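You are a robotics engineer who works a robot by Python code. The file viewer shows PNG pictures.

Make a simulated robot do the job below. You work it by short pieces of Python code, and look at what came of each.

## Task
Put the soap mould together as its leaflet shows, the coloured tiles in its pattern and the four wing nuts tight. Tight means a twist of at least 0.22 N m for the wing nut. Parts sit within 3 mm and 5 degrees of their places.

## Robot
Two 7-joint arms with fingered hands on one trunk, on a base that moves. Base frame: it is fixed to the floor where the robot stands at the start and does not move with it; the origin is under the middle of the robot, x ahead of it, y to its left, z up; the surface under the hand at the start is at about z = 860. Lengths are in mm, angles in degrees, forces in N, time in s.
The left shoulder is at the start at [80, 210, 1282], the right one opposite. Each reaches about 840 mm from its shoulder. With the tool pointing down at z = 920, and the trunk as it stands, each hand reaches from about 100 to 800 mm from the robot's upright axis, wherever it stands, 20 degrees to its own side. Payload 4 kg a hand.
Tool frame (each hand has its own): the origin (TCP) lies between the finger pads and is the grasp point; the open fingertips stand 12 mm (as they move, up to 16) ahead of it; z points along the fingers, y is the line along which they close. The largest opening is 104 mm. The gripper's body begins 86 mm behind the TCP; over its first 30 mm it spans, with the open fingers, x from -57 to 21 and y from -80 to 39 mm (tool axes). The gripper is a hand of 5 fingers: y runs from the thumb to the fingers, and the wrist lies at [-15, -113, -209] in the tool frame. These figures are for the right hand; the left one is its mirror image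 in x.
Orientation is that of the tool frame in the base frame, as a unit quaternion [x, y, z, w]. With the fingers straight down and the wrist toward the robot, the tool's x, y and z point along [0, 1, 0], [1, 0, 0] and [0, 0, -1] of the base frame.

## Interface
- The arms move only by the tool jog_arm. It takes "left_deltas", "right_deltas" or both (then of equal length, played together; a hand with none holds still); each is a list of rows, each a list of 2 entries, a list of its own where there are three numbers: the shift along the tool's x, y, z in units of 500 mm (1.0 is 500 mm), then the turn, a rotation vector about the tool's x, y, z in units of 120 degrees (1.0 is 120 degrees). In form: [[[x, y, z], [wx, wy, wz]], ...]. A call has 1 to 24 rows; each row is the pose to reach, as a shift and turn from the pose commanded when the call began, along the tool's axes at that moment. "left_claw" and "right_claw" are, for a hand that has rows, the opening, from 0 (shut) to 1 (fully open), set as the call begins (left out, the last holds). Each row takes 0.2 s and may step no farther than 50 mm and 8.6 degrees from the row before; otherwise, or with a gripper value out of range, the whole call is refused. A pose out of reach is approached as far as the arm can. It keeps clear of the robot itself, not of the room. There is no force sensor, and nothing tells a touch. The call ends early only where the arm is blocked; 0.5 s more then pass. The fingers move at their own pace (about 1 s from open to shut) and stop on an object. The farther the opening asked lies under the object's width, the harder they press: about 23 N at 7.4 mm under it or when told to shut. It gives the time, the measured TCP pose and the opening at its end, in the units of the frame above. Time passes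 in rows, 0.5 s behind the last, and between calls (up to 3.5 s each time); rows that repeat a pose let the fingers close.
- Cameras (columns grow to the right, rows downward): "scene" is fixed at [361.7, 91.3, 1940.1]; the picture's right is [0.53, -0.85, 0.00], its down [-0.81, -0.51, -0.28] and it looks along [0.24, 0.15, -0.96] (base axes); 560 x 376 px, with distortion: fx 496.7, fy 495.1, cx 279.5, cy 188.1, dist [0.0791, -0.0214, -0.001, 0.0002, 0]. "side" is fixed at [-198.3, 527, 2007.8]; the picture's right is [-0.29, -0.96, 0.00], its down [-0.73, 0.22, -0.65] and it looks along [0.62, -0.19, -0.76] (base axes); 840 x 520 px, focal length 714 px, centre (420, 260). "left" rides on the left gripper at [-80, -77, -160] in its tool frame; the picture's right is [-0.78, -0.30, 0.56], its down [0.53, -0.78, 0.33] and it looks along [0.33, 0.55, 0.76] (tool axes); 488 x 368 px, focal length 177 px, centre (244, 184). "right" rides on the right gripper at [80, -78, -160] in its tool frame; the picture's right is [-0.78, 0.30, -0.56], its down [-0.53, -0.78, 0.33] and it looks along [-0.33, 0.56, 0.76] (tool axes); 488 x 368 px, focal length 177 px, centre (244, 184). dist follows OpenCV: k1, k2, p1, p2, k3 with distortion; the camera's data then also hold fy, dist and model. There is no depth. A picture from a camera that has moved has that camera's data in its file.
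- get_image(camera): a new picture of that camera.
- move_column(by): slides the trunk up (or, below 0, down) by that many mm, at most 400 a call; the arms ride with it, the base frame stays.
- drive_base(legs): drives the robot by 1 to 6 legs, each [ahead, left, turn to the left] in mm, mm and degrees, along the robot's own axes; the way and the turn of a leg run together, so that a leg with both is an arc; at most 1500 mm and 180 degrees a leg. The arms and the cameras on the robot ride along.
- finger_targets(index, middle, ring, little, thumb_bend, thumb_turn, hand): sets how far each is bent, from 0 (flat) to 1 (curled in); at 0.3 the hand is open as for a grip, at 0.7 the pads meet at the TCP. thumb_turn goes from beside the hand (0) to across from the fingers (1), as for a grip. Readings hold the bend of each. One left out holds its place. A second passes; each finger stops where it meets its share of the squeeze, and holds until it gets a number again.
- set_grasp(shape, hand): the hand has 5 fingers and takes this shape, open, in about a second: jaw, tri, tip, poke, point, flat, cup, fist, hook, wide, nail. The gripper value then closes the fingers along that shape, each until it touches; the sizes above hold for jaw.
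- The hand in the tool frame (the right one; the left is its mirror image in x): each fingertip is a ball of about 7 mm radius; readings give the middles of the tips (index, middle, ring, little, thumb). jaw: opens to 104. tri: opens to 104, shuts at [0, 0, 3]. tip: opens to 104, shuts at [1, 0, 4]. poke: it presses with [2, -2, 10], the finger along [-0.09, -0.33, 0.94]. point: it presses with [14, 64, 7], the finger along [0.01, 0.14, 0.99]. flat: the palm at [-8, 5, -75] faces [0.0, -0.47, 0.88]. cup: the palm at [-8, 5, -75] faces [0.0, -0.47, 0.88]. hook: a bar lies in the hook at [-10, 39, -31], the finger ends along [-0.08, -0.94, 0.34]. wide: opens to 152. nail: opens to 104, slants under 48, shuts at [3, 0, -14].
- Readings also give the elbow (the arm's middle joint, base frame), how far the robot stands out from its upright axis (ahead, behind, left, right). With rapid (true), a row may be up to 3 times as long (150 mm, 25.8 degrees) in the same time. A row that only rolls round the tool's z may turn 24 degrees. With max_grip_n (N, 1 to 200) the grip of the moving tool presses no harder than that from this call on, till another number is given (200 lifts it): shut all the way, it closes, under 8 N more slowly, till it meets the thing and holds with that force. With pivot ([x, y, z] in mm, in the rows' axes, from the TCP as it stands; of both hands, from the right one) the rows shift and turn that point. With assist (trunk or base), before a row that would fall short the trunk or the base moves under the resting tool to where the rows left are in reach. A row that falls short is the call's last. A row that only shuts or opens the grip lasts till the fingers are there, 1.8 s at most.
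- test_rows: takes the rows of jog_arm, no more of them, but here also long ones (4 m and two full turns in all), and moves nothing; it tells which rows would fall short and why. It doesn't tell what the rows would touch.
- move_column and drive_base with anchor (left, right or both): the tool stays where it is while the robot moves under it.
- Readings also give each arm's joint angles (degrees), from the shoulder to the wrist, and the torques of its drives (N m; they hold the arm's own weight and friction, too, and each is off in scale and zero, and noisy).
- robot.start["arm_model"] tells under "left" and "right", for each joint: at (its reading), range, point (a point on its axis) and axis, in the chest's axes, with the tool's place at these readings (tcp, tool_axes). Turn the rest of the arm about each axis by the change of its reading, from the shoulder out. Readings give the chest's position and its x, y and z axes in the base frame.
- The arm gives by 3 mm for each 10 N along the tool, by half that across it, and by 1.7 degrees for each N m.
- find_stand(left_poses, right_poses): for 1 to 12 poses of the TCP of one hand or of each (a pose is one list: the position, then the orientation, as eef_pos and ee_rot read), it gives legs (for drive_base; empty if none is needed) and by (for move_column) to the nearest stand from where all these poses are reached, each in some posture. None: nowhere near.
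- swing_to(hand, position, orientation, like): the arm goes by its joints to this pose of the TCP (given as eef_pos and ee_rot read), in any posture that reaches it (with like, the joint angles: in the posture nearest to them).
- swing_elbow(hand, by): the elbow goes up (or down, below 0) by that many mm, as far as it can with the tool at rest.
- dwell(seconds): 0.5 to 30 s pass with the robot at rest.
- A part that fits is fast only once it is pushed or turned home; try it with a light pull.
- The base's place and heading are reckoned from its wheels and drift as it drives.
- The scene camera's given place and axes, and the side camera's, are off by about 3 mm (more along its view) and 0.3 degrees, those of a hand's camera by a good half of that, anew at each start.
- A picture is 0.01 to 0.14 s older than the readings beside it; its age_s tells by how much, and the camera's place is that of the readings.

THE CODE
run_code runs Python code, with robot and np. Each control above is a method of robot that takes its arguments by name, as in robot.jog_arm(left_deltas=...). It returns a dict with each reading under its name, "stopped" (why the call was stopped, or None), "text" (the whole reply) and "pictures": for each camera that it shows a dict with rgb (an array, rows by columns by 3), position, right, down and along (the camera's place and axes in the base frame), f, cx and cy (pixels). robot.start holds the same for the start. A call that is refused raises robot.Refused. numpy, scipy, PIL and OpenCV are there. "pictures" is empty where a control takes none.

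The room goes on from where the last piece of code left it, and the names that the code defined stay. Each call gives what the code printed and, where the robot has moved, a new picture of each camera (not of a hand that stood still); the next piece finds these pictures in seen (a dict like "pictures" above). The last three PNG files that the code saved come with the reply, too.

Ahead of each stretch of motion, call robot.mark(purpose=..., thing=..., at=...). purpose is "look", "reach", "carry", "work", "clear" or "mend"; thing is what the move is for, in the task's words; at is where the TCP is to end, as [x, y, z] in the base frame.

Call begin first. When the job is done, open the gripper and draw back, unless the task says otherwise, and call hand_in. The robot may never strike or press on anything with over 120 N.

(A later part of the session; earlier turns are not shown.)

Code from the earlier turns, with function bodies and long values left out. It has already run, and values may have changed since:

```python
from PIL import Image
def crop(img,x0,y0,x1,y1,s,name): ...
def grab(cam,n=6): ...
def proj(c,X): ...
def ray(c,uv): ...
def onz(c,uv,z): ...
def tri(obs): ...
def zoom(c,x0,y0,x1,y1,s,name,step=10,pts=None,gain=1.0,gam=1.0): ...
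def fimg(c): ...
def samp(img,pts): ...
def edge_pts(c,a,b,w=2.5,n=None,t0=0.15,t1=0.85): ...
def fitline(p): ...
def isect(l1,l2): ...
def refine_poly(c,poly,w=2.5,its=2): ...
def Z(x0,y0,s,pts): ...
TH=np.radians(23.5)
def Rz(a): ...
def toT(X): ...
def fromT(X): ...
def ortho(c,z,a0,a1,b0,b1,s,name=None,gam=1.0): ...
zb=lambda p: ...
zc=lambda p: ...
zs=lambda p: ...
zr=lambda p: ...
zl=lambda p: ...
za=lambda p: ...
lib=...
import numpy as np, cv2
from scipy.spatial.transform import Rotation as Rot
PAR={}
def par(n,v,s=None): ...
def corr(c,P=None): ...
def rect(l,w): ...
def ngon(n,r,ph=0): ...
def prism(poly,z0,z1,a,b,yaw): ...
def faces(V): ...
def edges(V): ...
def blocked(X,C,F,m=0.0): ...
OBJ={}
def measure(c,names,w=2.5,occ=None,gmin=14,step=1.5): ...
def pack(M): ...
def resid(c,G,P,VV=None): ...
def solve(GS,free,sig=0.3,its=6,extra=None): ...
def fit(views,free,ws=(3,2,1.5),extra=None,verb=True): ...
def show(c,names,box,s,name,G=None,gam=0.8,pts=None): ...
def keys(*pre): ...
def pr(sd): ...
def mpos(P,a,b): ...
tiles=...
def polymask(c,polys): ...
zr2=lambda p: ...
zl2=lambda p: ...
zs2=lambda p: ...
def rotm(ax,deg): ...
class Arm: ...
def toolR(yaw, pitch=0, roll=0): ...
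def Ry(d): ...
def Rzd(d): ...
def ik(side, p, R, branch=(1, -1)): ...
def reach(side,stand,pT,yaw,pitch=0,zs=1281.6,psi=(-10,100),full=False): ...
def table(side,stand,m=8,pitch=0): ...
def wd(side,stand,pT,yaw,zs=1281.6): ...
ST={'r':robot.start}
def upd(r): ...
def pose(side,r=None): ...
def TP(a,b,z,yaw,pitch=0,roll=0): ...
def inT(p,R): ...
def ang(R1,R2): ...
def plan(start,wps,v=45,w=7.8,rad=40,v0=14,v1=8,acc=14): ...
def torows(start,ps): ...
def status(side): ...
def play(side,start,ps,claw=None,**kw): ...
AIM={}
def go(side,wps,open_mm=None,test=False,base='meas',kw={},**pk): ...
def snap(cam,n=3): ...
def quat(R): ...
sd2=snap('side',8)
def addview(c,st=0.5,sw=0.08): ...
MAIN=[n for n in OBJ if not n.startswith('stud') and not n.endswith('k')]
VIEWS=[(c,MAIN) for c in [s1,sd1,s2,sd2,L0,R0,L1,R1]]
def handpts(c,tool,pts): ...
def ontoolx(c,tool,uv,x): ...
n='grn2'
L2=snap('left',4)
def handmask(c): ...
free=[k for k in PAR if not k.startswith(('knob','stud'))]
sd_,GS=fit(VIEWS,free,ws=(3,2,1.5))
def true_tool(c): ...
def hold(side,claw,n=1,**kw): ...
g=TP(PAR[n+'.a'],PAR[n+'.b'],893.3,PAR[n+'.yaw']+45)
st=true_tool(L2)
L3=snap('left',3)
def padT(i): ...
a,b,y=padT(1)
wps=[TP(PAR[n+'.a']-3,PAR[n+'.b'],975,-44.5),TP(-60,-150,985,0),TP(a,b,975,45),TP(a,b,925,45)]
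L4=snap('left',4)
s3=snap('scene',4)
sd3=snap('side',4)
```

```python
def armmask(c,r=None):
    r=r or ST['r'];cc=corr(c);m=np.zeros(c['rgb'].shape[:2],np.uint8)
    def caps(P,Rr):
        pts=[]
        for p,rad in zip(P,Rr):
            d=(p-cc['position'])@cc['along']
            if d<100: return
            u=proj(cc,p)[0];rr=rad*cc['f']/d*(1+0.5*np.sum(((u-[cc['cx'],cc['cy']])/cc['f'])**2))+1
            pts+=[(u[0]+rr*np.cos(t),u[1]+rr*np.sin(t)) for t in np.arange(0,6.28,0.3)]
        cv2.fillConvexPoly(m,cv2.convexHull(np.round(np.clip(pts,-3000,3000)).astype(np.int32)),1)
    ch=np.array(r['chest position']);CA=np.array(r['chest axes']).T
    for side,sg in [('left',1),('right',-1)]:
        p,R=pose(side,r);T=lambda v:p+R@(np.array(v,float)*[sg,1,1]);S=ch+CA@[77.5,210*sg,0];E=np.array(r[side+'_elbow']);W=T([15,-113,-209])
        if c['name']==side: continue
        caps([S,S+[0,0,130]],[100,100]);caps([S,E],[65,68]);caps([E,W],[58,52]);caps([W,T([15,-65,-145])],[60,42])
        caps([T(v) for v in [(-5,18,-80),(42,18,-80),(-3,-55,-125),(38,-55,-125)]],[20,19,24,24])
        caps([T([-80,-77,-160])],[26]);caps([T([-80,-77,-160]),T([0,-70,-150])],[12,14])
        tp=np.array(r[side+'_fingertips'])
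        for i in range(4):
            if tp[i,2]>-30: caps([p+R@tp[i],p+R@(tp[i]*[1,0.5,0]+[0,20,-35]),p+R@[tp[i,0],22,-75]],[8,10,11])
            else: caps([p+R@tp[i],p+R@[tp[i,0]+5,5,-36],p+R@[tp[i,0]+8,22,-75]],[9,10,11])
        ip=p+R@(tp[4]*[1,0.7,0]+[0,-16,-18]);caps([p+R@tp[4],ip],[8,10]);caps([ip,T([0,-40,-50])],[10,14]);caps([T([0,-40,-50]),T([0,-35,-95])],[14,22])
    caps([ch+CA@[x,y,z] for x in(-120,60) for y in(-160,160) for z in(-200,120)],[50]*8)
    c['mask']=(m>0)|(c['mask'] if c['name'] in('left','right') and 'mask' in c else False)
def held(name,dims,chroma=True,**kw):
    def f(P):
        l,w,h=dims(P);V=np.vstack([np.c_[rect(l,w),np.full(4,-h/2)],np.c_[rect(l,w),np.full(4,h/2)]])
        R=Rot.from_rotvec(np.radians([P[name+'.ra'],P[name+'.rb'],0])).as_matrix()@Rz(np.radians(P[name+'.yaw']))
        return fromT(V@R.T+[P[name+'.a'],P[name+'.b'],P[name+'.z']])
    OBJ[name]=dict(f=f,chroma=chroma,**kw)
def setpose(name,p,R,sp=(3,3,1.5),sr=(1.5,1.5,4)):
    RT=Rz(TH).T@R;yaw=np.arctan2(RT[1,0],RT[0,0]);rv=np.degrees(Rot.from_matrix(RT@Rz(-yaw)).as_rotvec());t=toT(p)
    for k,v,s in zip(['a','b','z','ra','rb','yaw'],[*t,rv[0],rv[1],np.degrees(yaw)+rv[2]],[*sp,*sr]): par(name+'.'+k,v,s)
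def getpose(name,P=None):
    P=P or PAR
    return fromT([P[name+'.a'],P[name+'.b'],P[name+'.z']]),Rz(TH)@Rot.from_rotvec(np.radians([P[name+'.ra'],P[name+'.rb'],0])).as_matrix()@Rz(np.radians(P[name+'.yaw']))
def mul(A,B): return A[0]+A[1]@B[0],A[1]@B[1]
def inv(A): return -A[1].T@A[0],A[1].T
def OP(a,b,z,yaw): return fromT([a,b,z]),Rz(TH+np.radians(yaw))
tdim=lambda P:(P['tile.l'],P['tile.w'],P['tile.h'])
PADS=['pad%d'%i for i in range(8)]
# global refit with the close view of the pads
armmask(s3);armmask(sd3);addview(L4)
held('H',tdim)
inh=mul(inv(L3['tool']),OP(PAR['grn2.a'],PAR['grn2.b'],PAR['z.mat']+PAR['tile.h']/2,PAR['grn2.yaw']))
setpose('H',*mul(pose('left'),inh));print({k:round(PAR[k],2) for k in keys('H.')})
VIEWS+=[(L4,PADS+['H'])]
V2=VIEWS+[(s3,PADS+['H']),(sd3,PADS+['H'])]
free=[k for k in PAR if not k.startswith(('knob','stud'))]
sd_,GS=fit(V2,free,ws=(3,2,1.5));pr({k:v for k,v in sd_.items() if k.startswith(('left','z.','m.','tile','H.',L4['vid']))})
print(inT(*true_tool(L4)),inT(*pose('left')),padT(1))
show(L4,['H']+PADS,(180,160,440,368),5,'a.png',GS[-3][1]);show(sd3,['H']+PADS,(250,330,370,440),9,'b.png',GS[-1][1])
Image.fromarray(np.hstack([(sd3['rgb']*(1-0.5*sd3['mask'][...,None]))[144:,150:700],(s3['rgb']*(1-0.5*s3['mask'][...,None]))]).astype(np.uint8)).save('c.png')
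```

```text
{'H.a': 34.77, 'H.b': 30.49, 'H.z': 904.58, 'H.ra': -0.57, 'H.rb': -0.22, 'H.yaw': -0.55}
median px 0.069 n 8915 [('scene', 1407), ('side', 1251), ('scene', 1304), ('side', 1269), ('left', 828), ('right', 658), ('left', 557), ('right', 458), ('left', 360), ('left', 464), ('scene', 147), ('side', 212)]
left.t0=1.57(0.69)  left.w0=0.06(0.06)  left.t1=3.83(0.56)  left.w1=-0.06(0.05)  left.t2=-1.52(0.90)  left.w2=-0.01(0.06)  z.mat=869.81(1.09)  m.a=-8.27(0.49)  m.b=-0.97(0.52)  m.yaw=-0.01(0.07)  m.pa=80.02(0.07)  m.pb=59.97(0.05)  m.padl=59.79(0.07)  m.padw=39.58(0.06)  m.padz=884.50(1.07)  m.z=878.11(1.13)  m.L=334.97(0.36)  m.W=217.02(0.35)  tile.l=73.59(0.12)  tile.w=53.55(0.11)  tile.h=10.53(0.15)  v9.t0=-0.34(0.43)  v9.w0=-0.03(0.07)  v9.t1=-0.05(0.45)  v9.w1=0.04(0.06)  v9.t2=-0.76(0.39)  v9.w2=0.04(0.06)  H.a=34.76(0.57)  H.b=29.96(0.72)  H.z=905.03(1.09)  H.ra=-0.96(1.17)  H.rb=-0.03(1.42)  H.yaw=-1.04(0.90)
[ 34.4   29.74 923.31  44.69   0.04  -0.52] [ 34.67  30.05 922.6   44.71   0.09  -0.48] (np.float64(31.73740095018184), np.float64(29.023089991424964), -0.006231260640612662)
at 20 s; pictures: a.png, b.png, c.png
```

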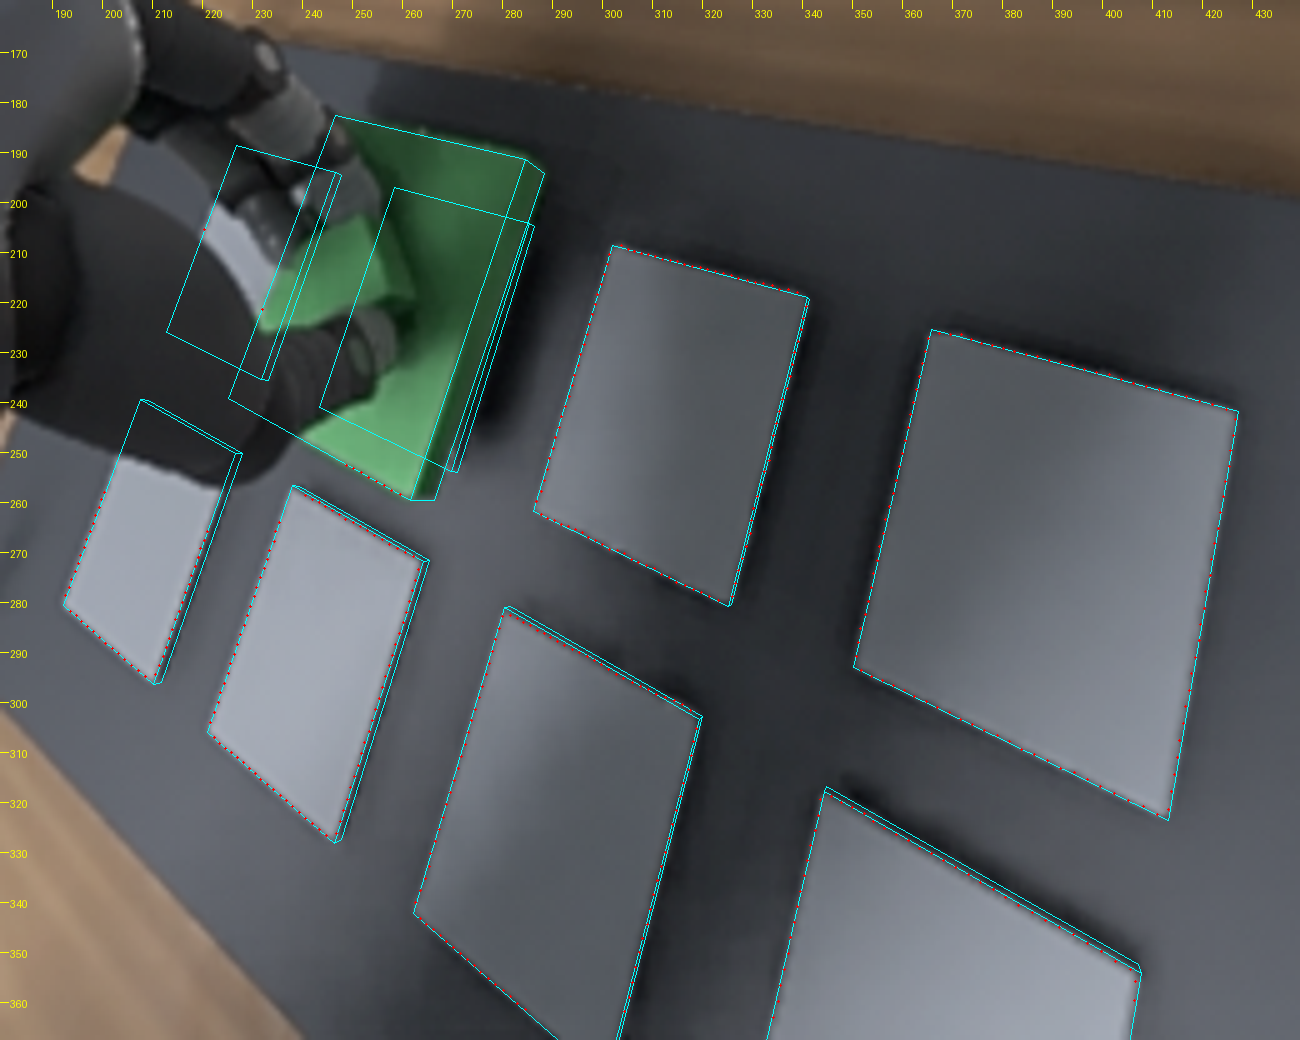

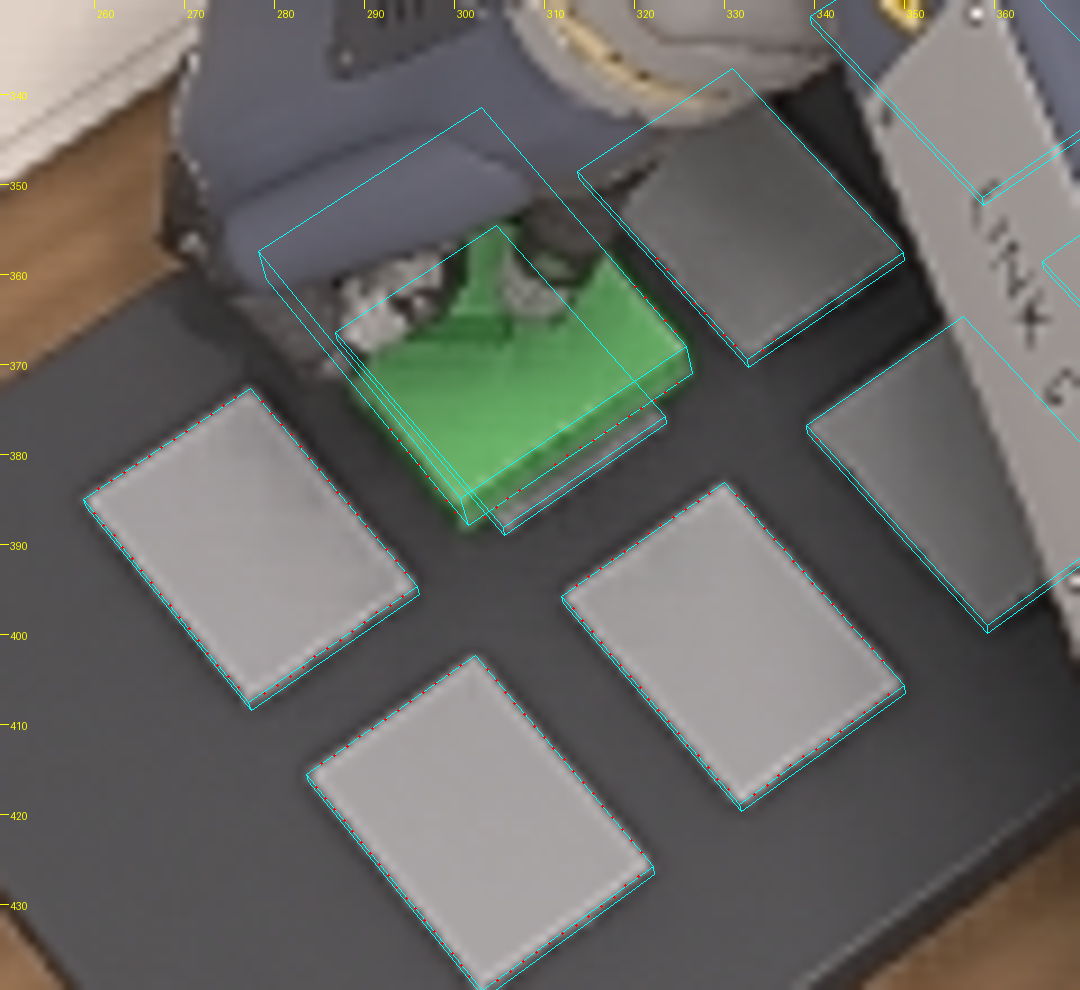

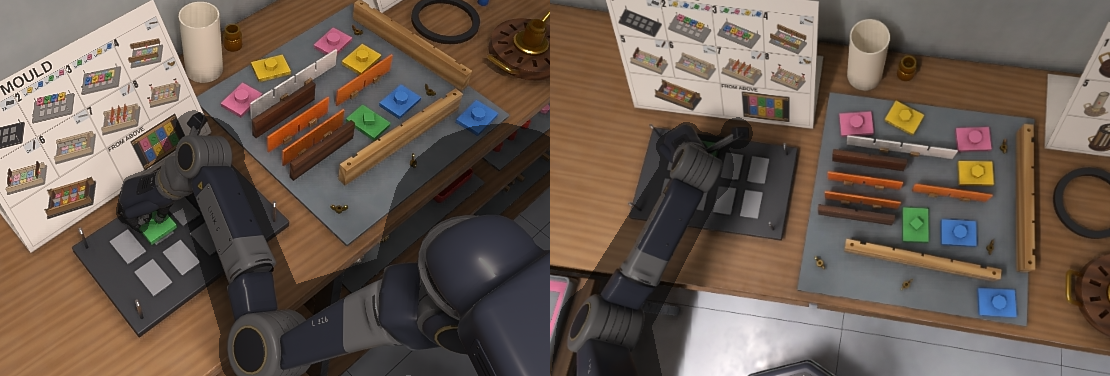

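```python
lib=lib.replace("if hi-lo>32: continue","if hi-lo>o.get('wmax',42): continue").replace("elif fr[f1]==fr[f2]: continue","elif mode=='all':\n                if not(fr[f1] or fr[f2]): continue\n            elif fr[f1]==fr[f2]: continue")
src=lib[lib.index('def measure'):lib.index('def pack')];exec(src)
for k in list(tiles)+['H']: OBJ[k]['gmin']=5
OBJ['base']['mode']='top';OBJ['base']['gmin']=6;PAR['m.z']=881.5;PAR['m.L']=332;PAR['m.W']=213
VIEWS[-1]=(L4,PADS+['H','base'])
V2=VIEWS+[(s3,PADS+['H']),(sd3,PADS+['H'])]
sd_,GS=fit(V2,free,ws=(2.5,2,2));pr({k:v for k,v in sd_.items() if k.startswith(('left','z.','m.','tile','H.',L4['vid']))})
print(inT(*true_tool(L4)),inT(*pose('left')),padT(1))
show(L4,['H','base'],(200,160,330,290),9,'a.png',GS[-3][1]);show(sd2,['base'],(210,275,450,490),6,'b.png',GS[3][1])
cc=corr(L4);V=OBJ['H']['f'](PAR);uv=proj(cc,V);print(uv)
for p,d in [((275,189),(0,1)),((278,222),(1,0)),((251,254),(0,1))]:
    print(np.round([fimg(L4)[p[1]+k*d[1],p[0]+k*d[0]] for k in range(-5,6)]).T)
```

```text
median px 0.075 n 9719 [('scene', 1441), ('side', 1358), ('scene', 1354), ('side', 1339), ('left', 886), ('right', 753), ('left', 649), ('right', 551), ('left', 475), ('left', 542), ('scene', 146), ('side', 225)]
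left.t0=1.41(0.67)  left.w0=0.03(0.06)  left.t1=3.46(0.54)  left.w1=-0.08(0.05)  left.t2=-1.43(0.87)  left.w2=-0.06(0.06)  z.mat=870.49(1.05)  m.a=-8.07(0.48)  m.b=-0.79(0.51)  m.yaw=0.04(0.07)  m.pa=80.03(0.07)  m.pb=59.98(0.05)  m.padl=59.82(0.07)  m.padw=39.58(0.06)  m.padz=884.61(1.04)  m.z=879.53(1.05)  m.L=334.66(0.31)  m.W=214.83(0.26)  tile.l=73.59(0.11)  tile.w=53.50(0.10)  tile.h=10.07(0.14)  v9.t0=-0.33(0.42)  v9.w0=-0.05(0.07)  v9.t1=-0.04(0.45)  v9.w1=0.03(0.06)  v9.t2=-0.78(0.39)  v9.w2=0.04(0.06)  H.a=35.61(0.51)  H.b=29.68(0.57)  H.z=905.17(1.04)  H.ra=-1.96(1.01)  H.rb=-0.85(0.86)  H.yaw=-1.99(0.42)
[ 34.33  29.71 923.32  44.7    0.03  -0.52] [ 34.67  30.05 922.6   44.71   0.09  -0.48] (np.float64(31.912913297717246), np.float64(29.23836119690994), 0.04178092716799508)
[[251.99 184.45]
 [231.4  239.11]
 [266.4  259.32]
 [289.01 193.85]
 [247.61 181.87]
 [226.11 238.35]
 [261.54 259.26]
 [285.29 191.17]]
[[24. 20. 16. 10. 18. 42. 40. 37. 38. 38. 40.]
 [25. 22. 19. 19. 37. 72. 78. 77. 79. 79. 81.]
 [26. 23. 19. 13. 22. 47. 47. 44. 45. 45. 46.]]
[[28. 26. 28. 26. 27. 29. 28. 13. 14.  6.  4.]
 [59. 56. 56. 52. 54. 55. 48. 24. 18.  7.  5.]
 [32. 30. 30. 28. 30. 33. 31. 16. 16.  8.  6.]]
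[[ 85.  85.  86.  93.  89.  62.  60.  67.  68.  67.  63.]
 [157. 157. 157. 158. 140.  92.  74.  73.  72.  70.  66.]
 [ 99.  99. 100. 106. 102.  74.  71.  77.  78.  76.  72.]]
at 20 s; pictures: a.png, b.png
```

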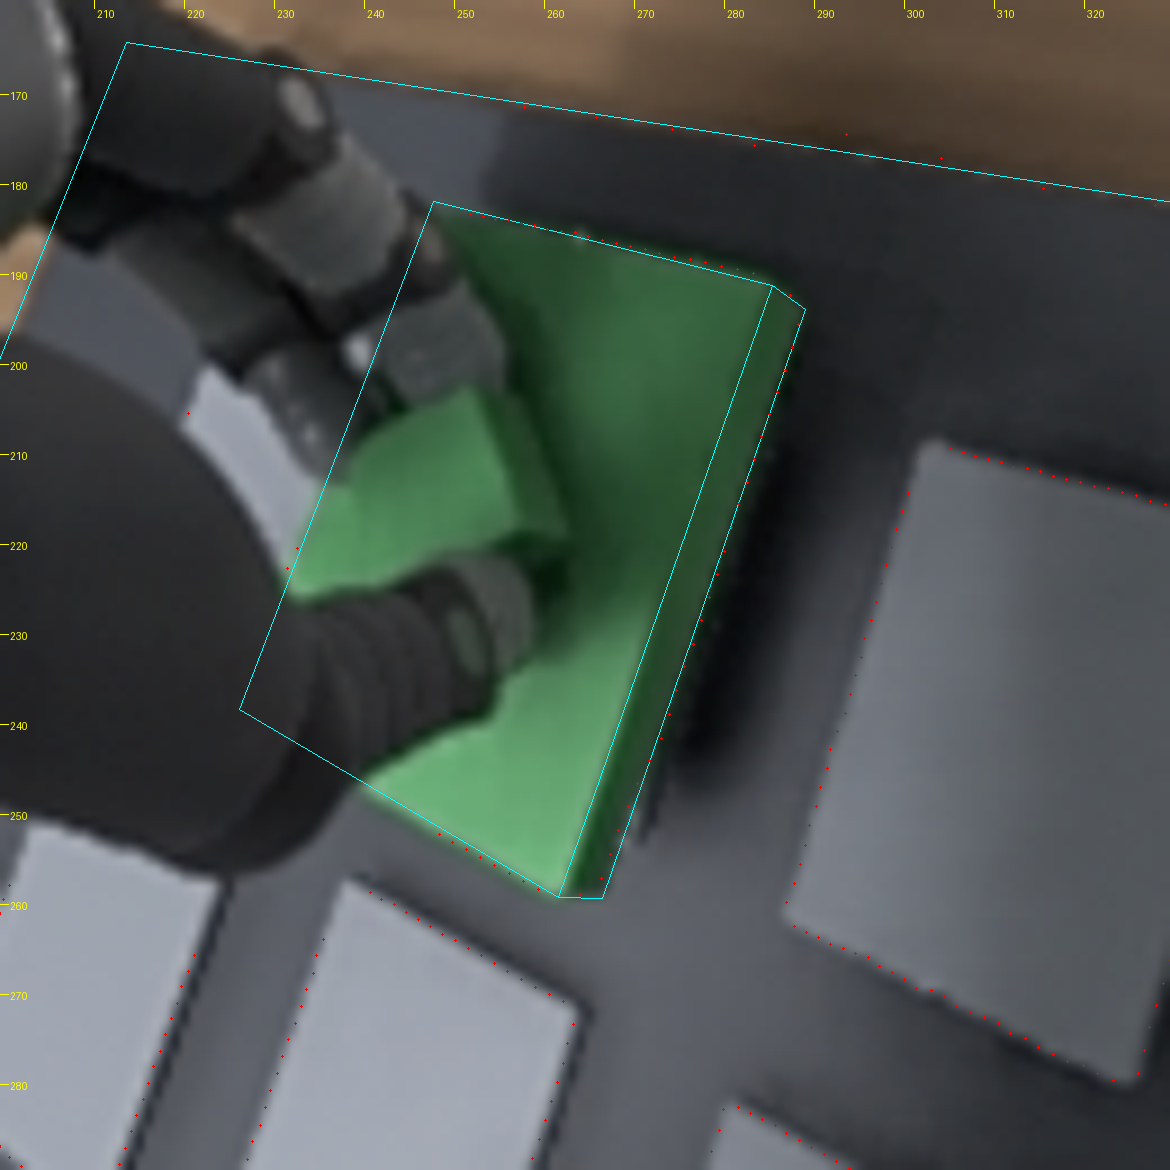

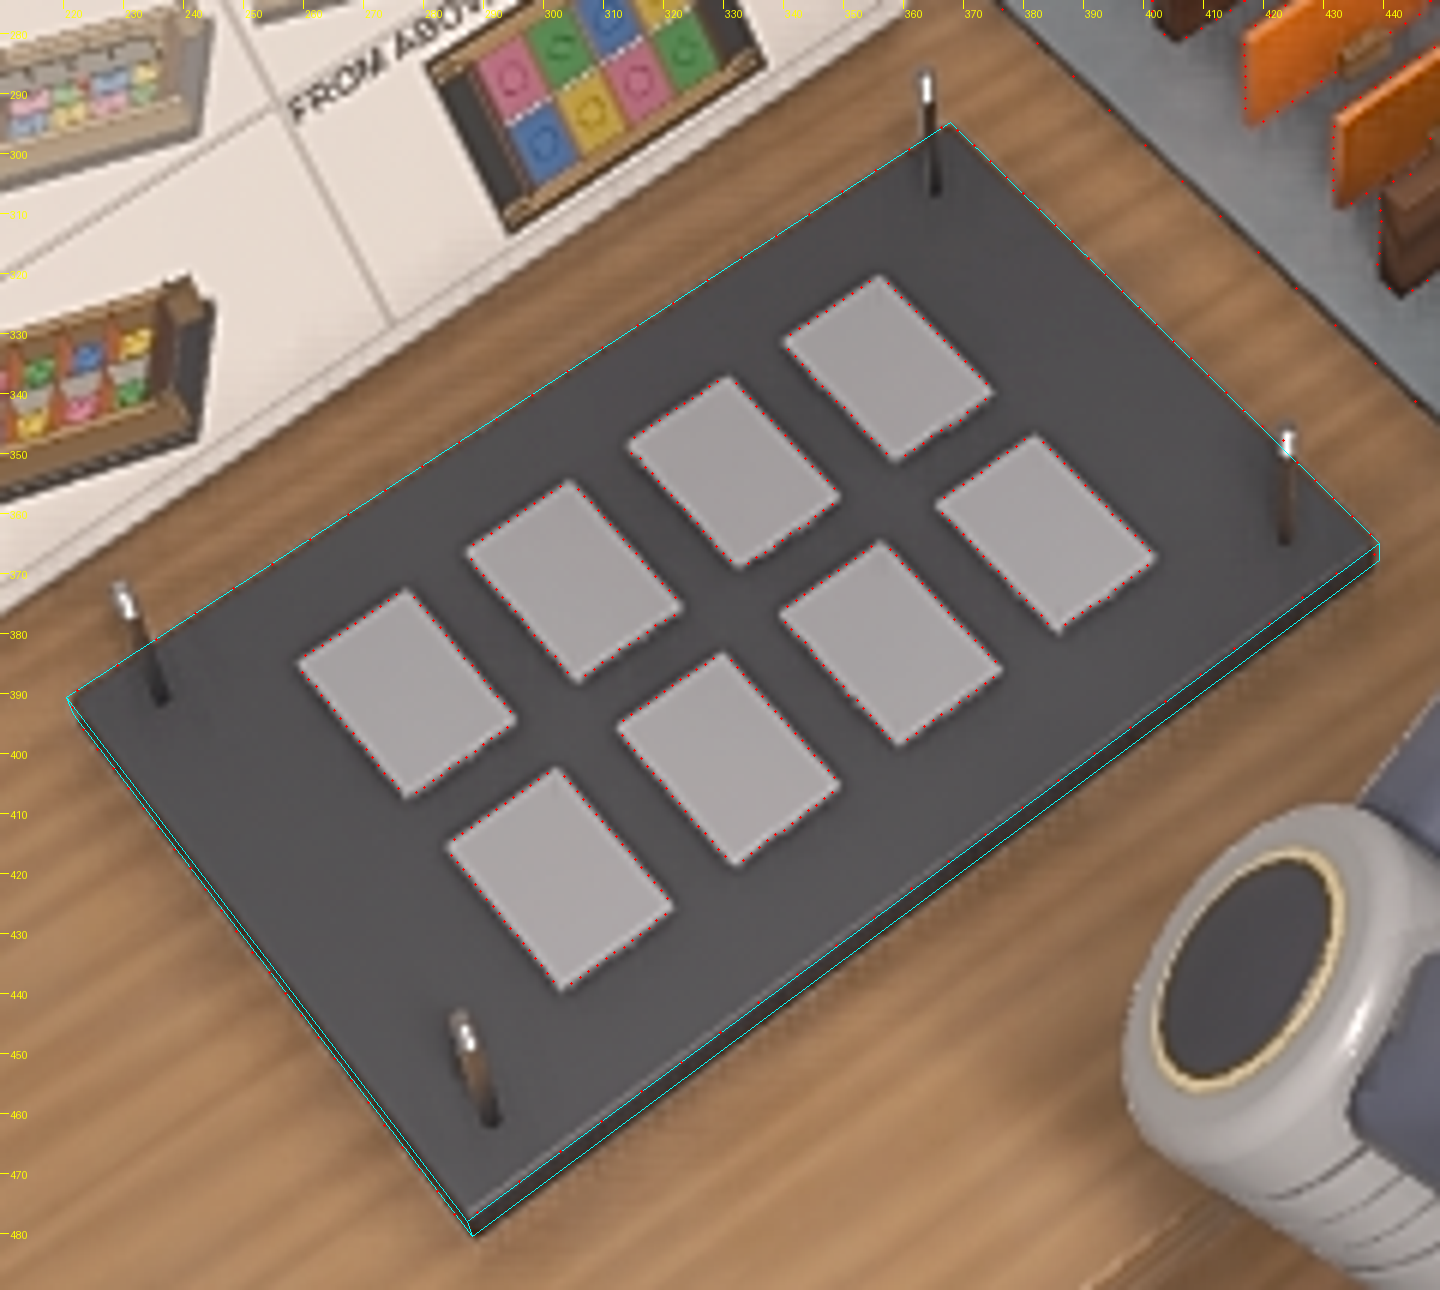

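```python
tt=true_tool(L4);inh=mul(inv(tt),getpose('H'))
def tool_for(objpose,inh): return mul(objpose,inv(inh))
a,b,y=padT(1)
# correct only half of the (uncertain) tilt
Hp=getpose('H');PP=dict(PAR);PP['H.ra']*=0.7;PP['H.rb']*=0.7;inh=mul(inv(tt),getpose('H',PP))
w1=tool_for(OP(a,b,894,y),inh);w2=tool_for(OP(a,b,885,y),inh)
print(inT(*w1),inT(*w2))
ps=plan(tt,[w1],v=7,v0=6,v1=4)+plan(w1,[w2],v=3,v0=3,v1=3)
play('left',tt,ps);status('left');print(ST['r']['left_joint torques'],ST['r']['left_fingertips'])
def look_held(side,inh,name='H',ref=PADS,sp=(3,3,2),sr=(1.5,1.5,3),occ=[],vs=(0.5,0.08),ws=(2.5,2,2),fixed=True):
    Lc=snap(side,4);handmask(Lc);addview(Lc,*vs);s=snap('scene',4);d=snap('side',4);armmask(s);armmask(d)
    setpose(name,*mul(pose(side),inh),sp=sp,sr=sr)
    V=[(Lc,ref+[name],ref+[name]+occ)]+([(s,[name],[name]+ref+occ),(d,[name],[name]+ref+occ)] if fixed else [])
    sd,GS=fit(V,keys(name+'.',Lc['vid']+'.'),ws=ws);pr({k:v for k,v in sd.items() if k.startswith(name+'.')})
    print('tool',inT(*true_tool(Lc)))
    return Lc,s,d,GS
L5,s4,sd4,GS=look_held('left',inh)
show(L5,['H'],(200,160,330,290),9,'a.png',GS[0][1]);show(sd4,['H'],(270,340,350,410),12,'b.png',GS[2][1])
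```

```text
[ 30.84  28.79 912.15  46.73  -0.6    0.83] [ 30.84  28.79 903.15  46.73  -0.6    0.83]
t=22.1 left T [ 31.19  27.31 904.8   46.91  -0.58   1.2 ] w 16.6 q [59.5, 47.8, -60.9, 68.5, 5.9, -80.4, 66.8] elbowT [-334.   61. 1074.] stopped None
[0.12, 10.01, 2.27, 4.03, -0.49, -0.14, -0.05] [[-8.9, 13.9, 3.2], [9.1, 15.4, 3.2], [25.7, -4.3, -66.1], [36.7, -5.7, -71.1], [0.0, -15.0, 2.9]]
median px 0.076 n 502 [('left', 478), ('scene', 0), ('side', 24)]
H.a=31.33(0.17)  H.b=29.98(0.25)  H.z=891.36(0.50)  H.ra=-0.46(1.33)  H.rb=-0.86(0.93)  H.yaw=0.61(0.48)
tool [ 31.22  29.23 905.11  46.87  -0.62   1.29]
at 22 s; pictures: scene, left, side, a.png, b.png
```

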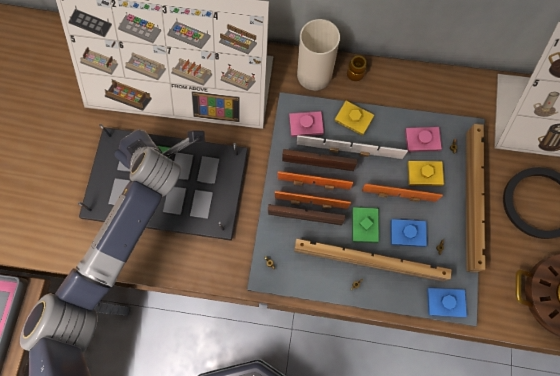

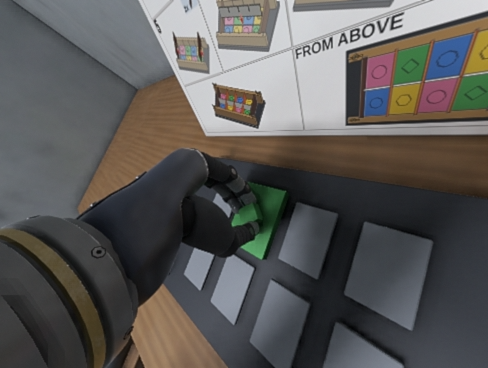

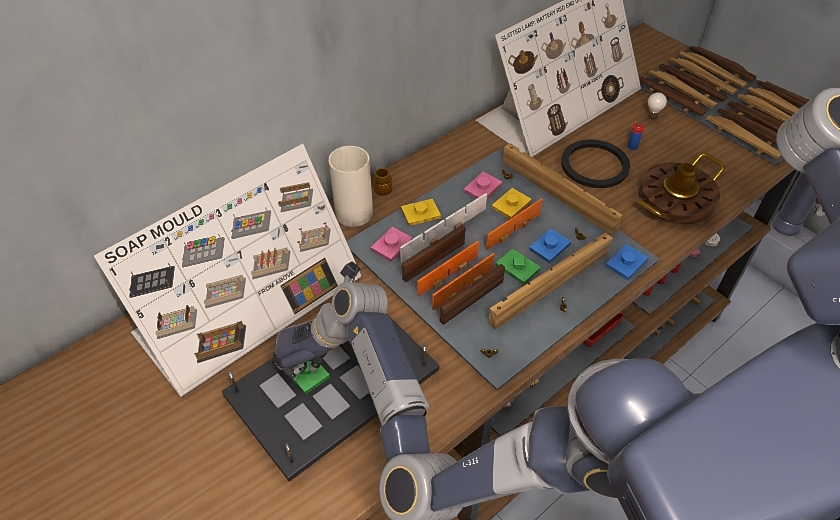

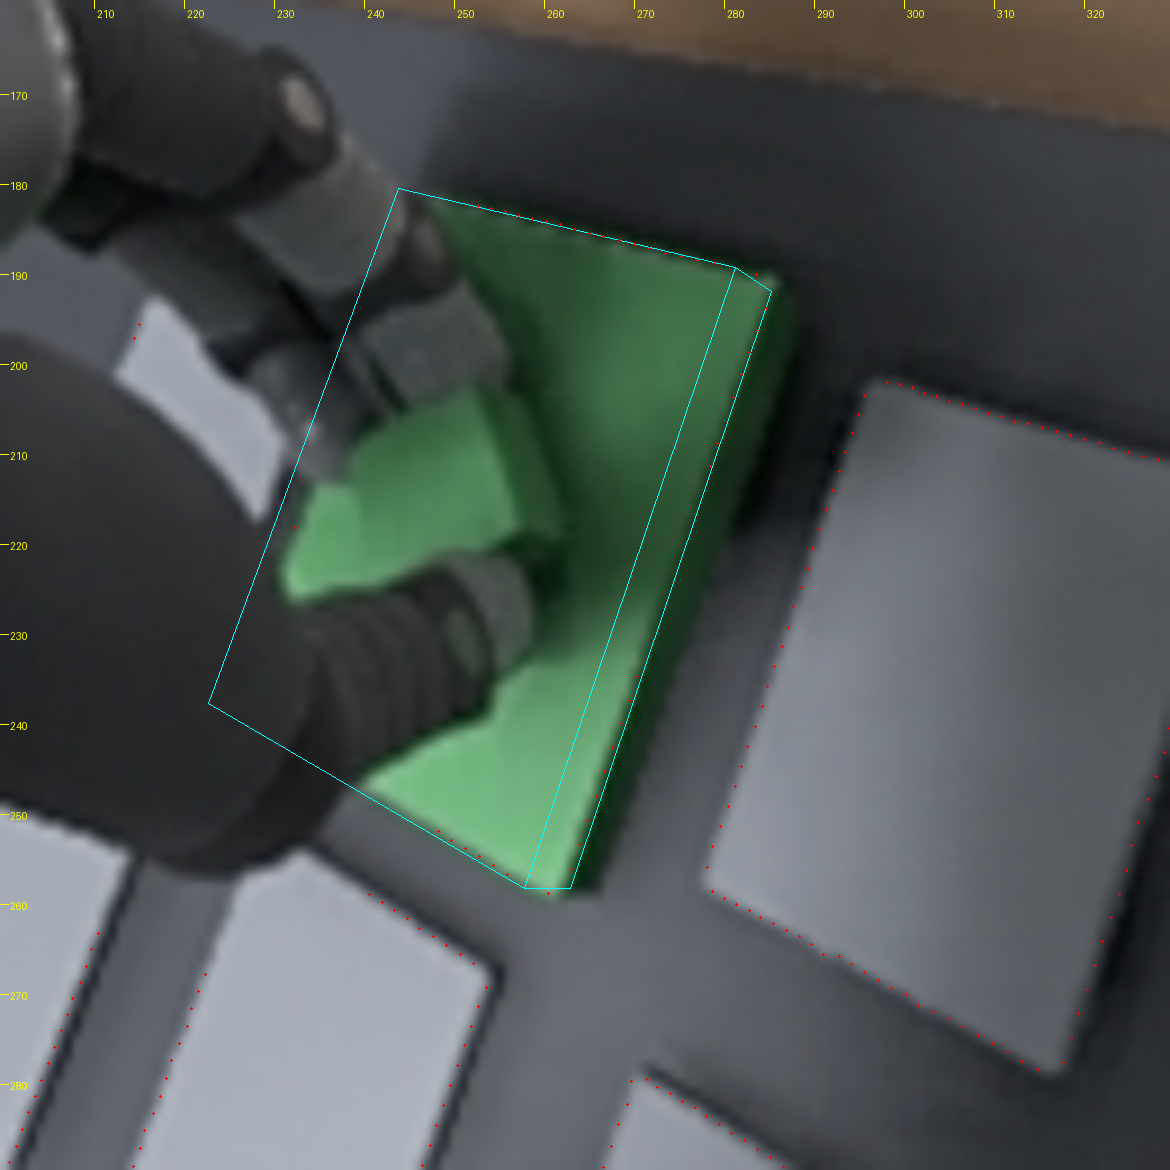

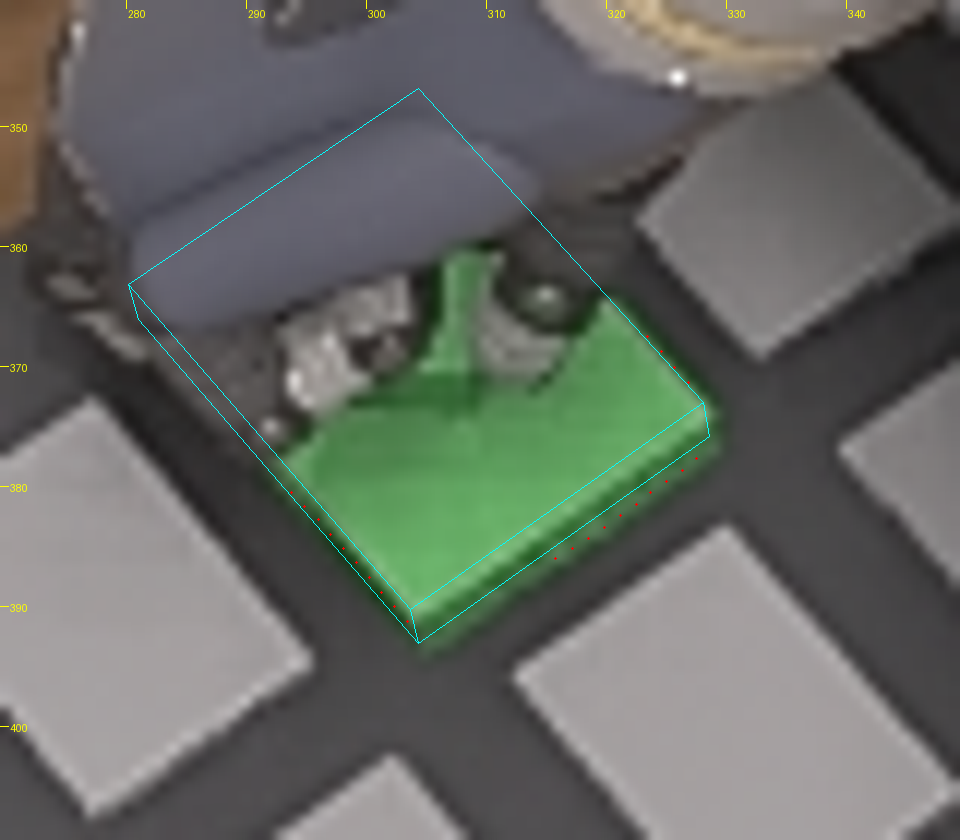

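```python
def fit_held(side,inh,Lc,fixedviews,name='H',ref=PADS,sp=(1.5,1.5,1.0),sr=(1.0,1.0,2),occ=[],ws=(2,1.5,1.5),first=True):
    if first:
        setpose(name,*mul(Lc['tool'],inh),sp=sp,sr=sr)
        fit([(Lc,ref,ref+[name]+occ)],keys(Lc['vid']+'.'),ws=(4,2.5,2),verb=False)
    setpose(name,*mul(true_tool(Lc),inh),sp=sp,sr=sr)
    p0={k:PAR[k] for k in keys(name+'.')}
    nm=[name]+([name+'t'] if name+'t' in OBJ else [])
    V=[(Lc,nm,[name]+ref+occ)]+[(c,nm,[name]+ref+occ) for c in fixedviews]
    sd,GS=fit(V,keys(name+'.'),ws=ws)
    print('  '.join('%s=%.2f(%+.1f,s%.1f)'%(k,PAR[k],PAR[k]-p0[k],s) for k,s in sd.items()))
    print('tool true',inT(*true_tool(Lc)),'read',inT(*Lc['tool']))
    return GS
OBJ['Ht']=dict(f=OBJ['H']['f'],mode='top',gmin=10,solid=False,on='H',wmax=30)
def look_held(side,inh,vs=(1.0,0.12),fixed=True,**kw):
    Lc=snap(side,4);handmask(Lc);addview(Lc,*vs);s=snap('scene',4);d=snap('side',4);armmask(s);armmask(d)
    GS=fit_held(side,inh,Lc,[s,d] if fixed else [],**kw)
    return Lc,s,d,GS
addview(L5,1.0,0.12)
GS=fit_held('left',inh,L5,[s4,sd4]);print(padT(1))
show(L5,['H'],(200,160,330,290),9,'a.png',GS[0][1]);show(sd4,['H'],(270,340,350,410),12,'b.png',GS[2][1])
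```

```text
median px 0.11 n 148 [('left', 87), ('scene', 0), ('side', 61)]
H.a=31.84(-0.5,s0.1)  H.b=27.90(-1.9,s0.2)  H.z=887.48(+0.5,s0.3)  H.ra=0.53(+0.1,s0.5)  H.rb=-2.00(-2.0,s0.6)  H.yaw=-0.71(-0.9,s0.3)
tool true [ 31.26  29.26 905.1   46.87  -0.64   1.24] read [ 31.19  27.31 904.8   46.91  -0.58   1.2 ]
(np.float64(31.912913297717246), np.float64(29.23836119690994), 0.04178092716799508)
at 22 s; pictures: a.png, b.png
```

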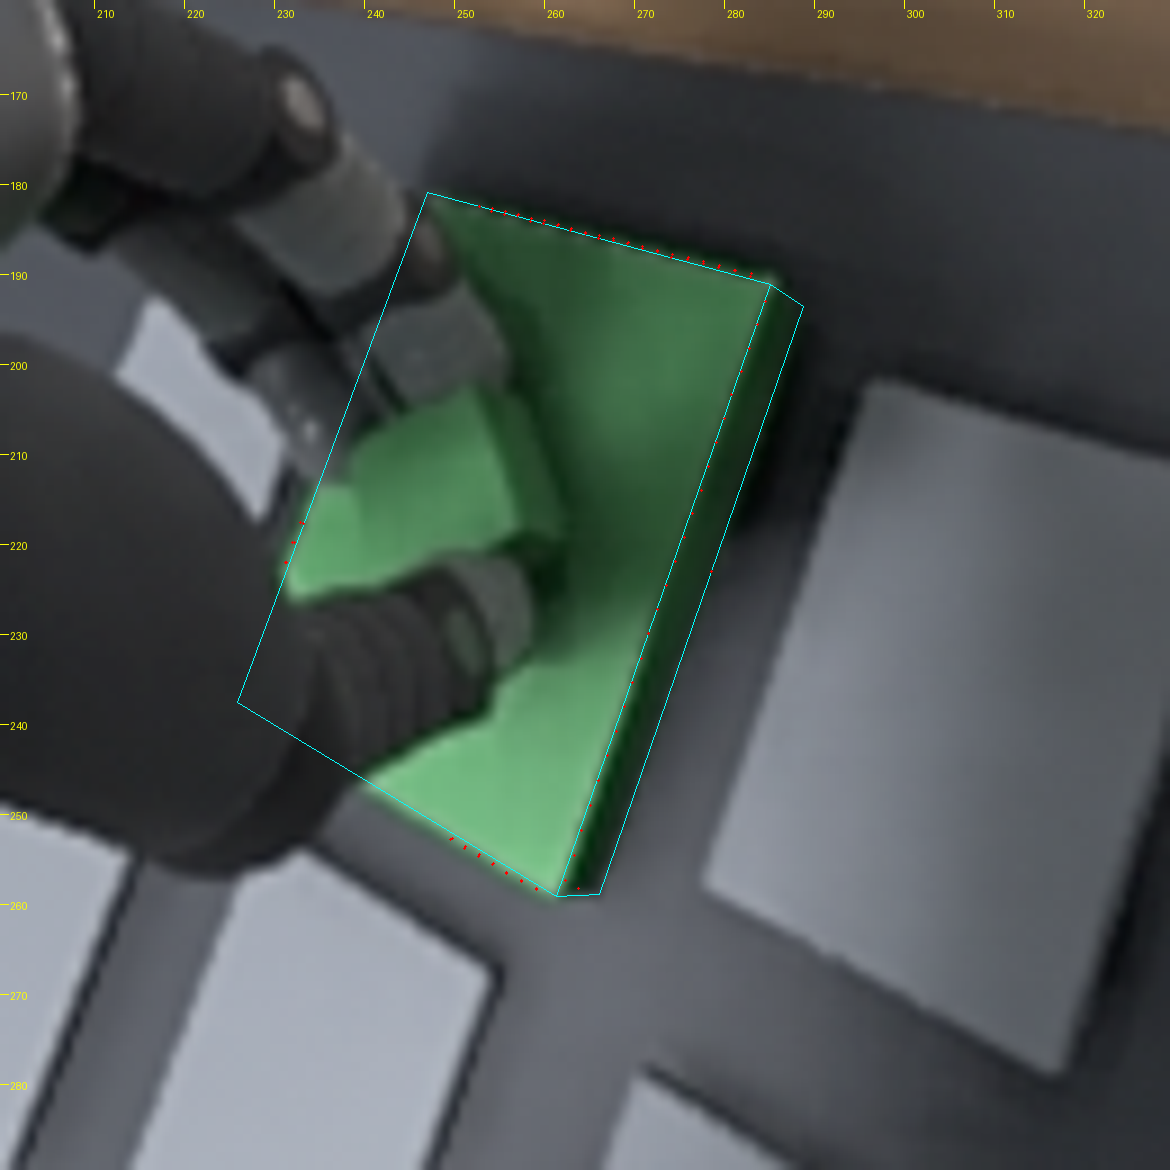

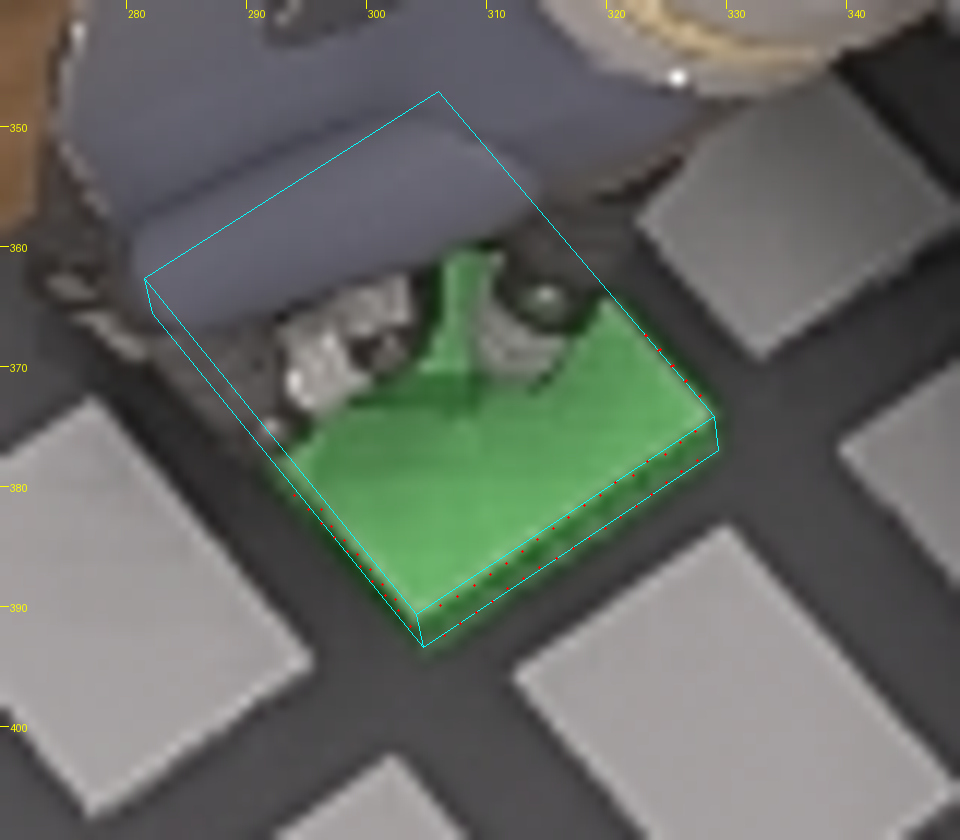

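```python
def dz(side,zs,claw=None,**kw):
    st=AIM[side];ps=[(st[0]+[0,0,z],st[1]) for z in zs];r=play(side,st,ps,claw,**kw);return r
def quick(side,inh,**kw):
    out=look_held(side,inh,**kw);print('torq',ST['r'][side+' joint torques'] if side+' joint torques' in ST['r'] else ST['r'][side+'_joint torques'],'aim',inT(*AIM[side]));return out
robot.mark(purpose='work',thing='green tile',at=list(pose('left')[0]))
dz('left',[-2,-3.5]);o=quick('left',inh)
dz('left',[3,6,8]);o=quick('left',inh)
```

```text
median px 0.114 n 148 [('left', 87), ('scene', 0), ('side', 61)]
H.a=31.93(-0.8,s0.1)  H.b=27.87(-2.1,s0.2)  H.z=887.27(+1.2,s0.3)  H.ra=0.37(-0.0,s0.5)  H.rb=-2.01(-1.8,s0.6)  H.yaw=-0.89(-1.1,s0.3)
tool true [ 31.6   29.43 904.19  46.86  -0.37   1.24] read [ 31.64  27.33 904.3   46.8   -0.32   1.17]
torq [-0.12, 8.3, 2.09, 2.24, -0.02, -0.28, -0.05] aim [ 30.84  28.79 899.65  46.73  -0.6    0.83]
median px 0.138 n 152 [('left', 94), ('scene', 0), ('side', 58)]
H.a=31.40(+0.4,s0.1)  H.b=27.86(-2.0,s0.2)  H.z=889.73(+0.7,s0.3)  H.ra=0.41(+0.1,s0.5)  H.rb=-2.67(-2.8,s0.6)  H.yaw=-0.72(-1.0,s0.3)
tool true [ 30.    29.31 907.18  46.93  -0.69   1.14] read [ 29.5   27.94 907.    46.91  -0.64   1.11]
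torq [0.2, 11.63, 2.86, 4.79, -0.61, 0.07, -0.1] aim [ 30.84  28.79 907.65  46.73  -0.6    0.83]
at 24 s; pictures: scene, side
```

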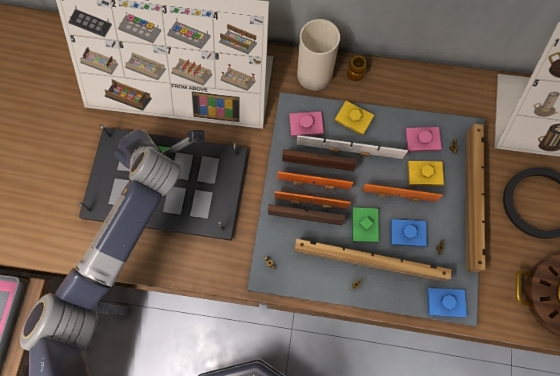

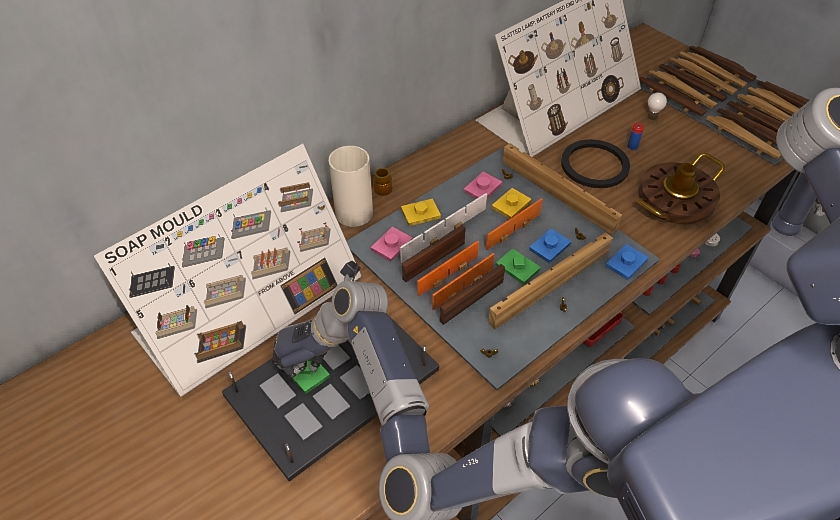

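```python
dz('left',[-3,-5.5]);status('left')
robot.mark(purpose='clear',thing='green tile',at=list(pose('left')[0]+[0,0,60]))
hold('left',42);L6=snap('left',4);handmask(L6);addview(L6,1,0.12);status('left')
robot.mark(purpose='reach',thing='blue tile',at=list(fromT([PAR['blu2.a'],PAR['blu2.b'],893])))
p=inT(*pose('left'))
go('left',[TP(p[0],p[1],975,45),TP(-15,-70,985,30)],open_mm=48,rad=30)
L7=snap('left',4);handmask(L7);addview(L7,1,0.12);s5=snap('scene',6);sd5=snap('side',6);armmask(s5);armmask(sd5)
zoom(L6,200,160,330,290,9,'a.png',gam=0.6);zoom(sd5,250,330,370,440,10,'b.png',gam=0.6);zoom(L7,160,100,400,368,5,'c.png',gam=0.6)
```

```text
t=24.7 left T [ 31.49  26.74 905.1   46.91  -0.42   1.24] w 16.3 q [59.3, 47.7, -60.7, 68.5, 5.6, -80.3, 66.7] elbowT [-337.   58. 1073.] stopped None
t=26.9 left T [ 30.22  27.08 903.    46.8   -0.55   1.05] w 38.1 q [59.3, 47.5, -60.7, 68.4, 5.6, -80.3, 66.7] elbowT [-335.   60. 1073.] stopped None
t=28.8 left T [-14.66 -69.87 984.6   30.03   0.09  -0.08] w 48.4 q [59.9, 47.8, -62.9, 92.0, 11.6, -93.2, 58.8] elbowT [-336.   63. 1072.] stopped None
at 29 s; pictures: scene, left, side, a.png, b.png, c.png
```

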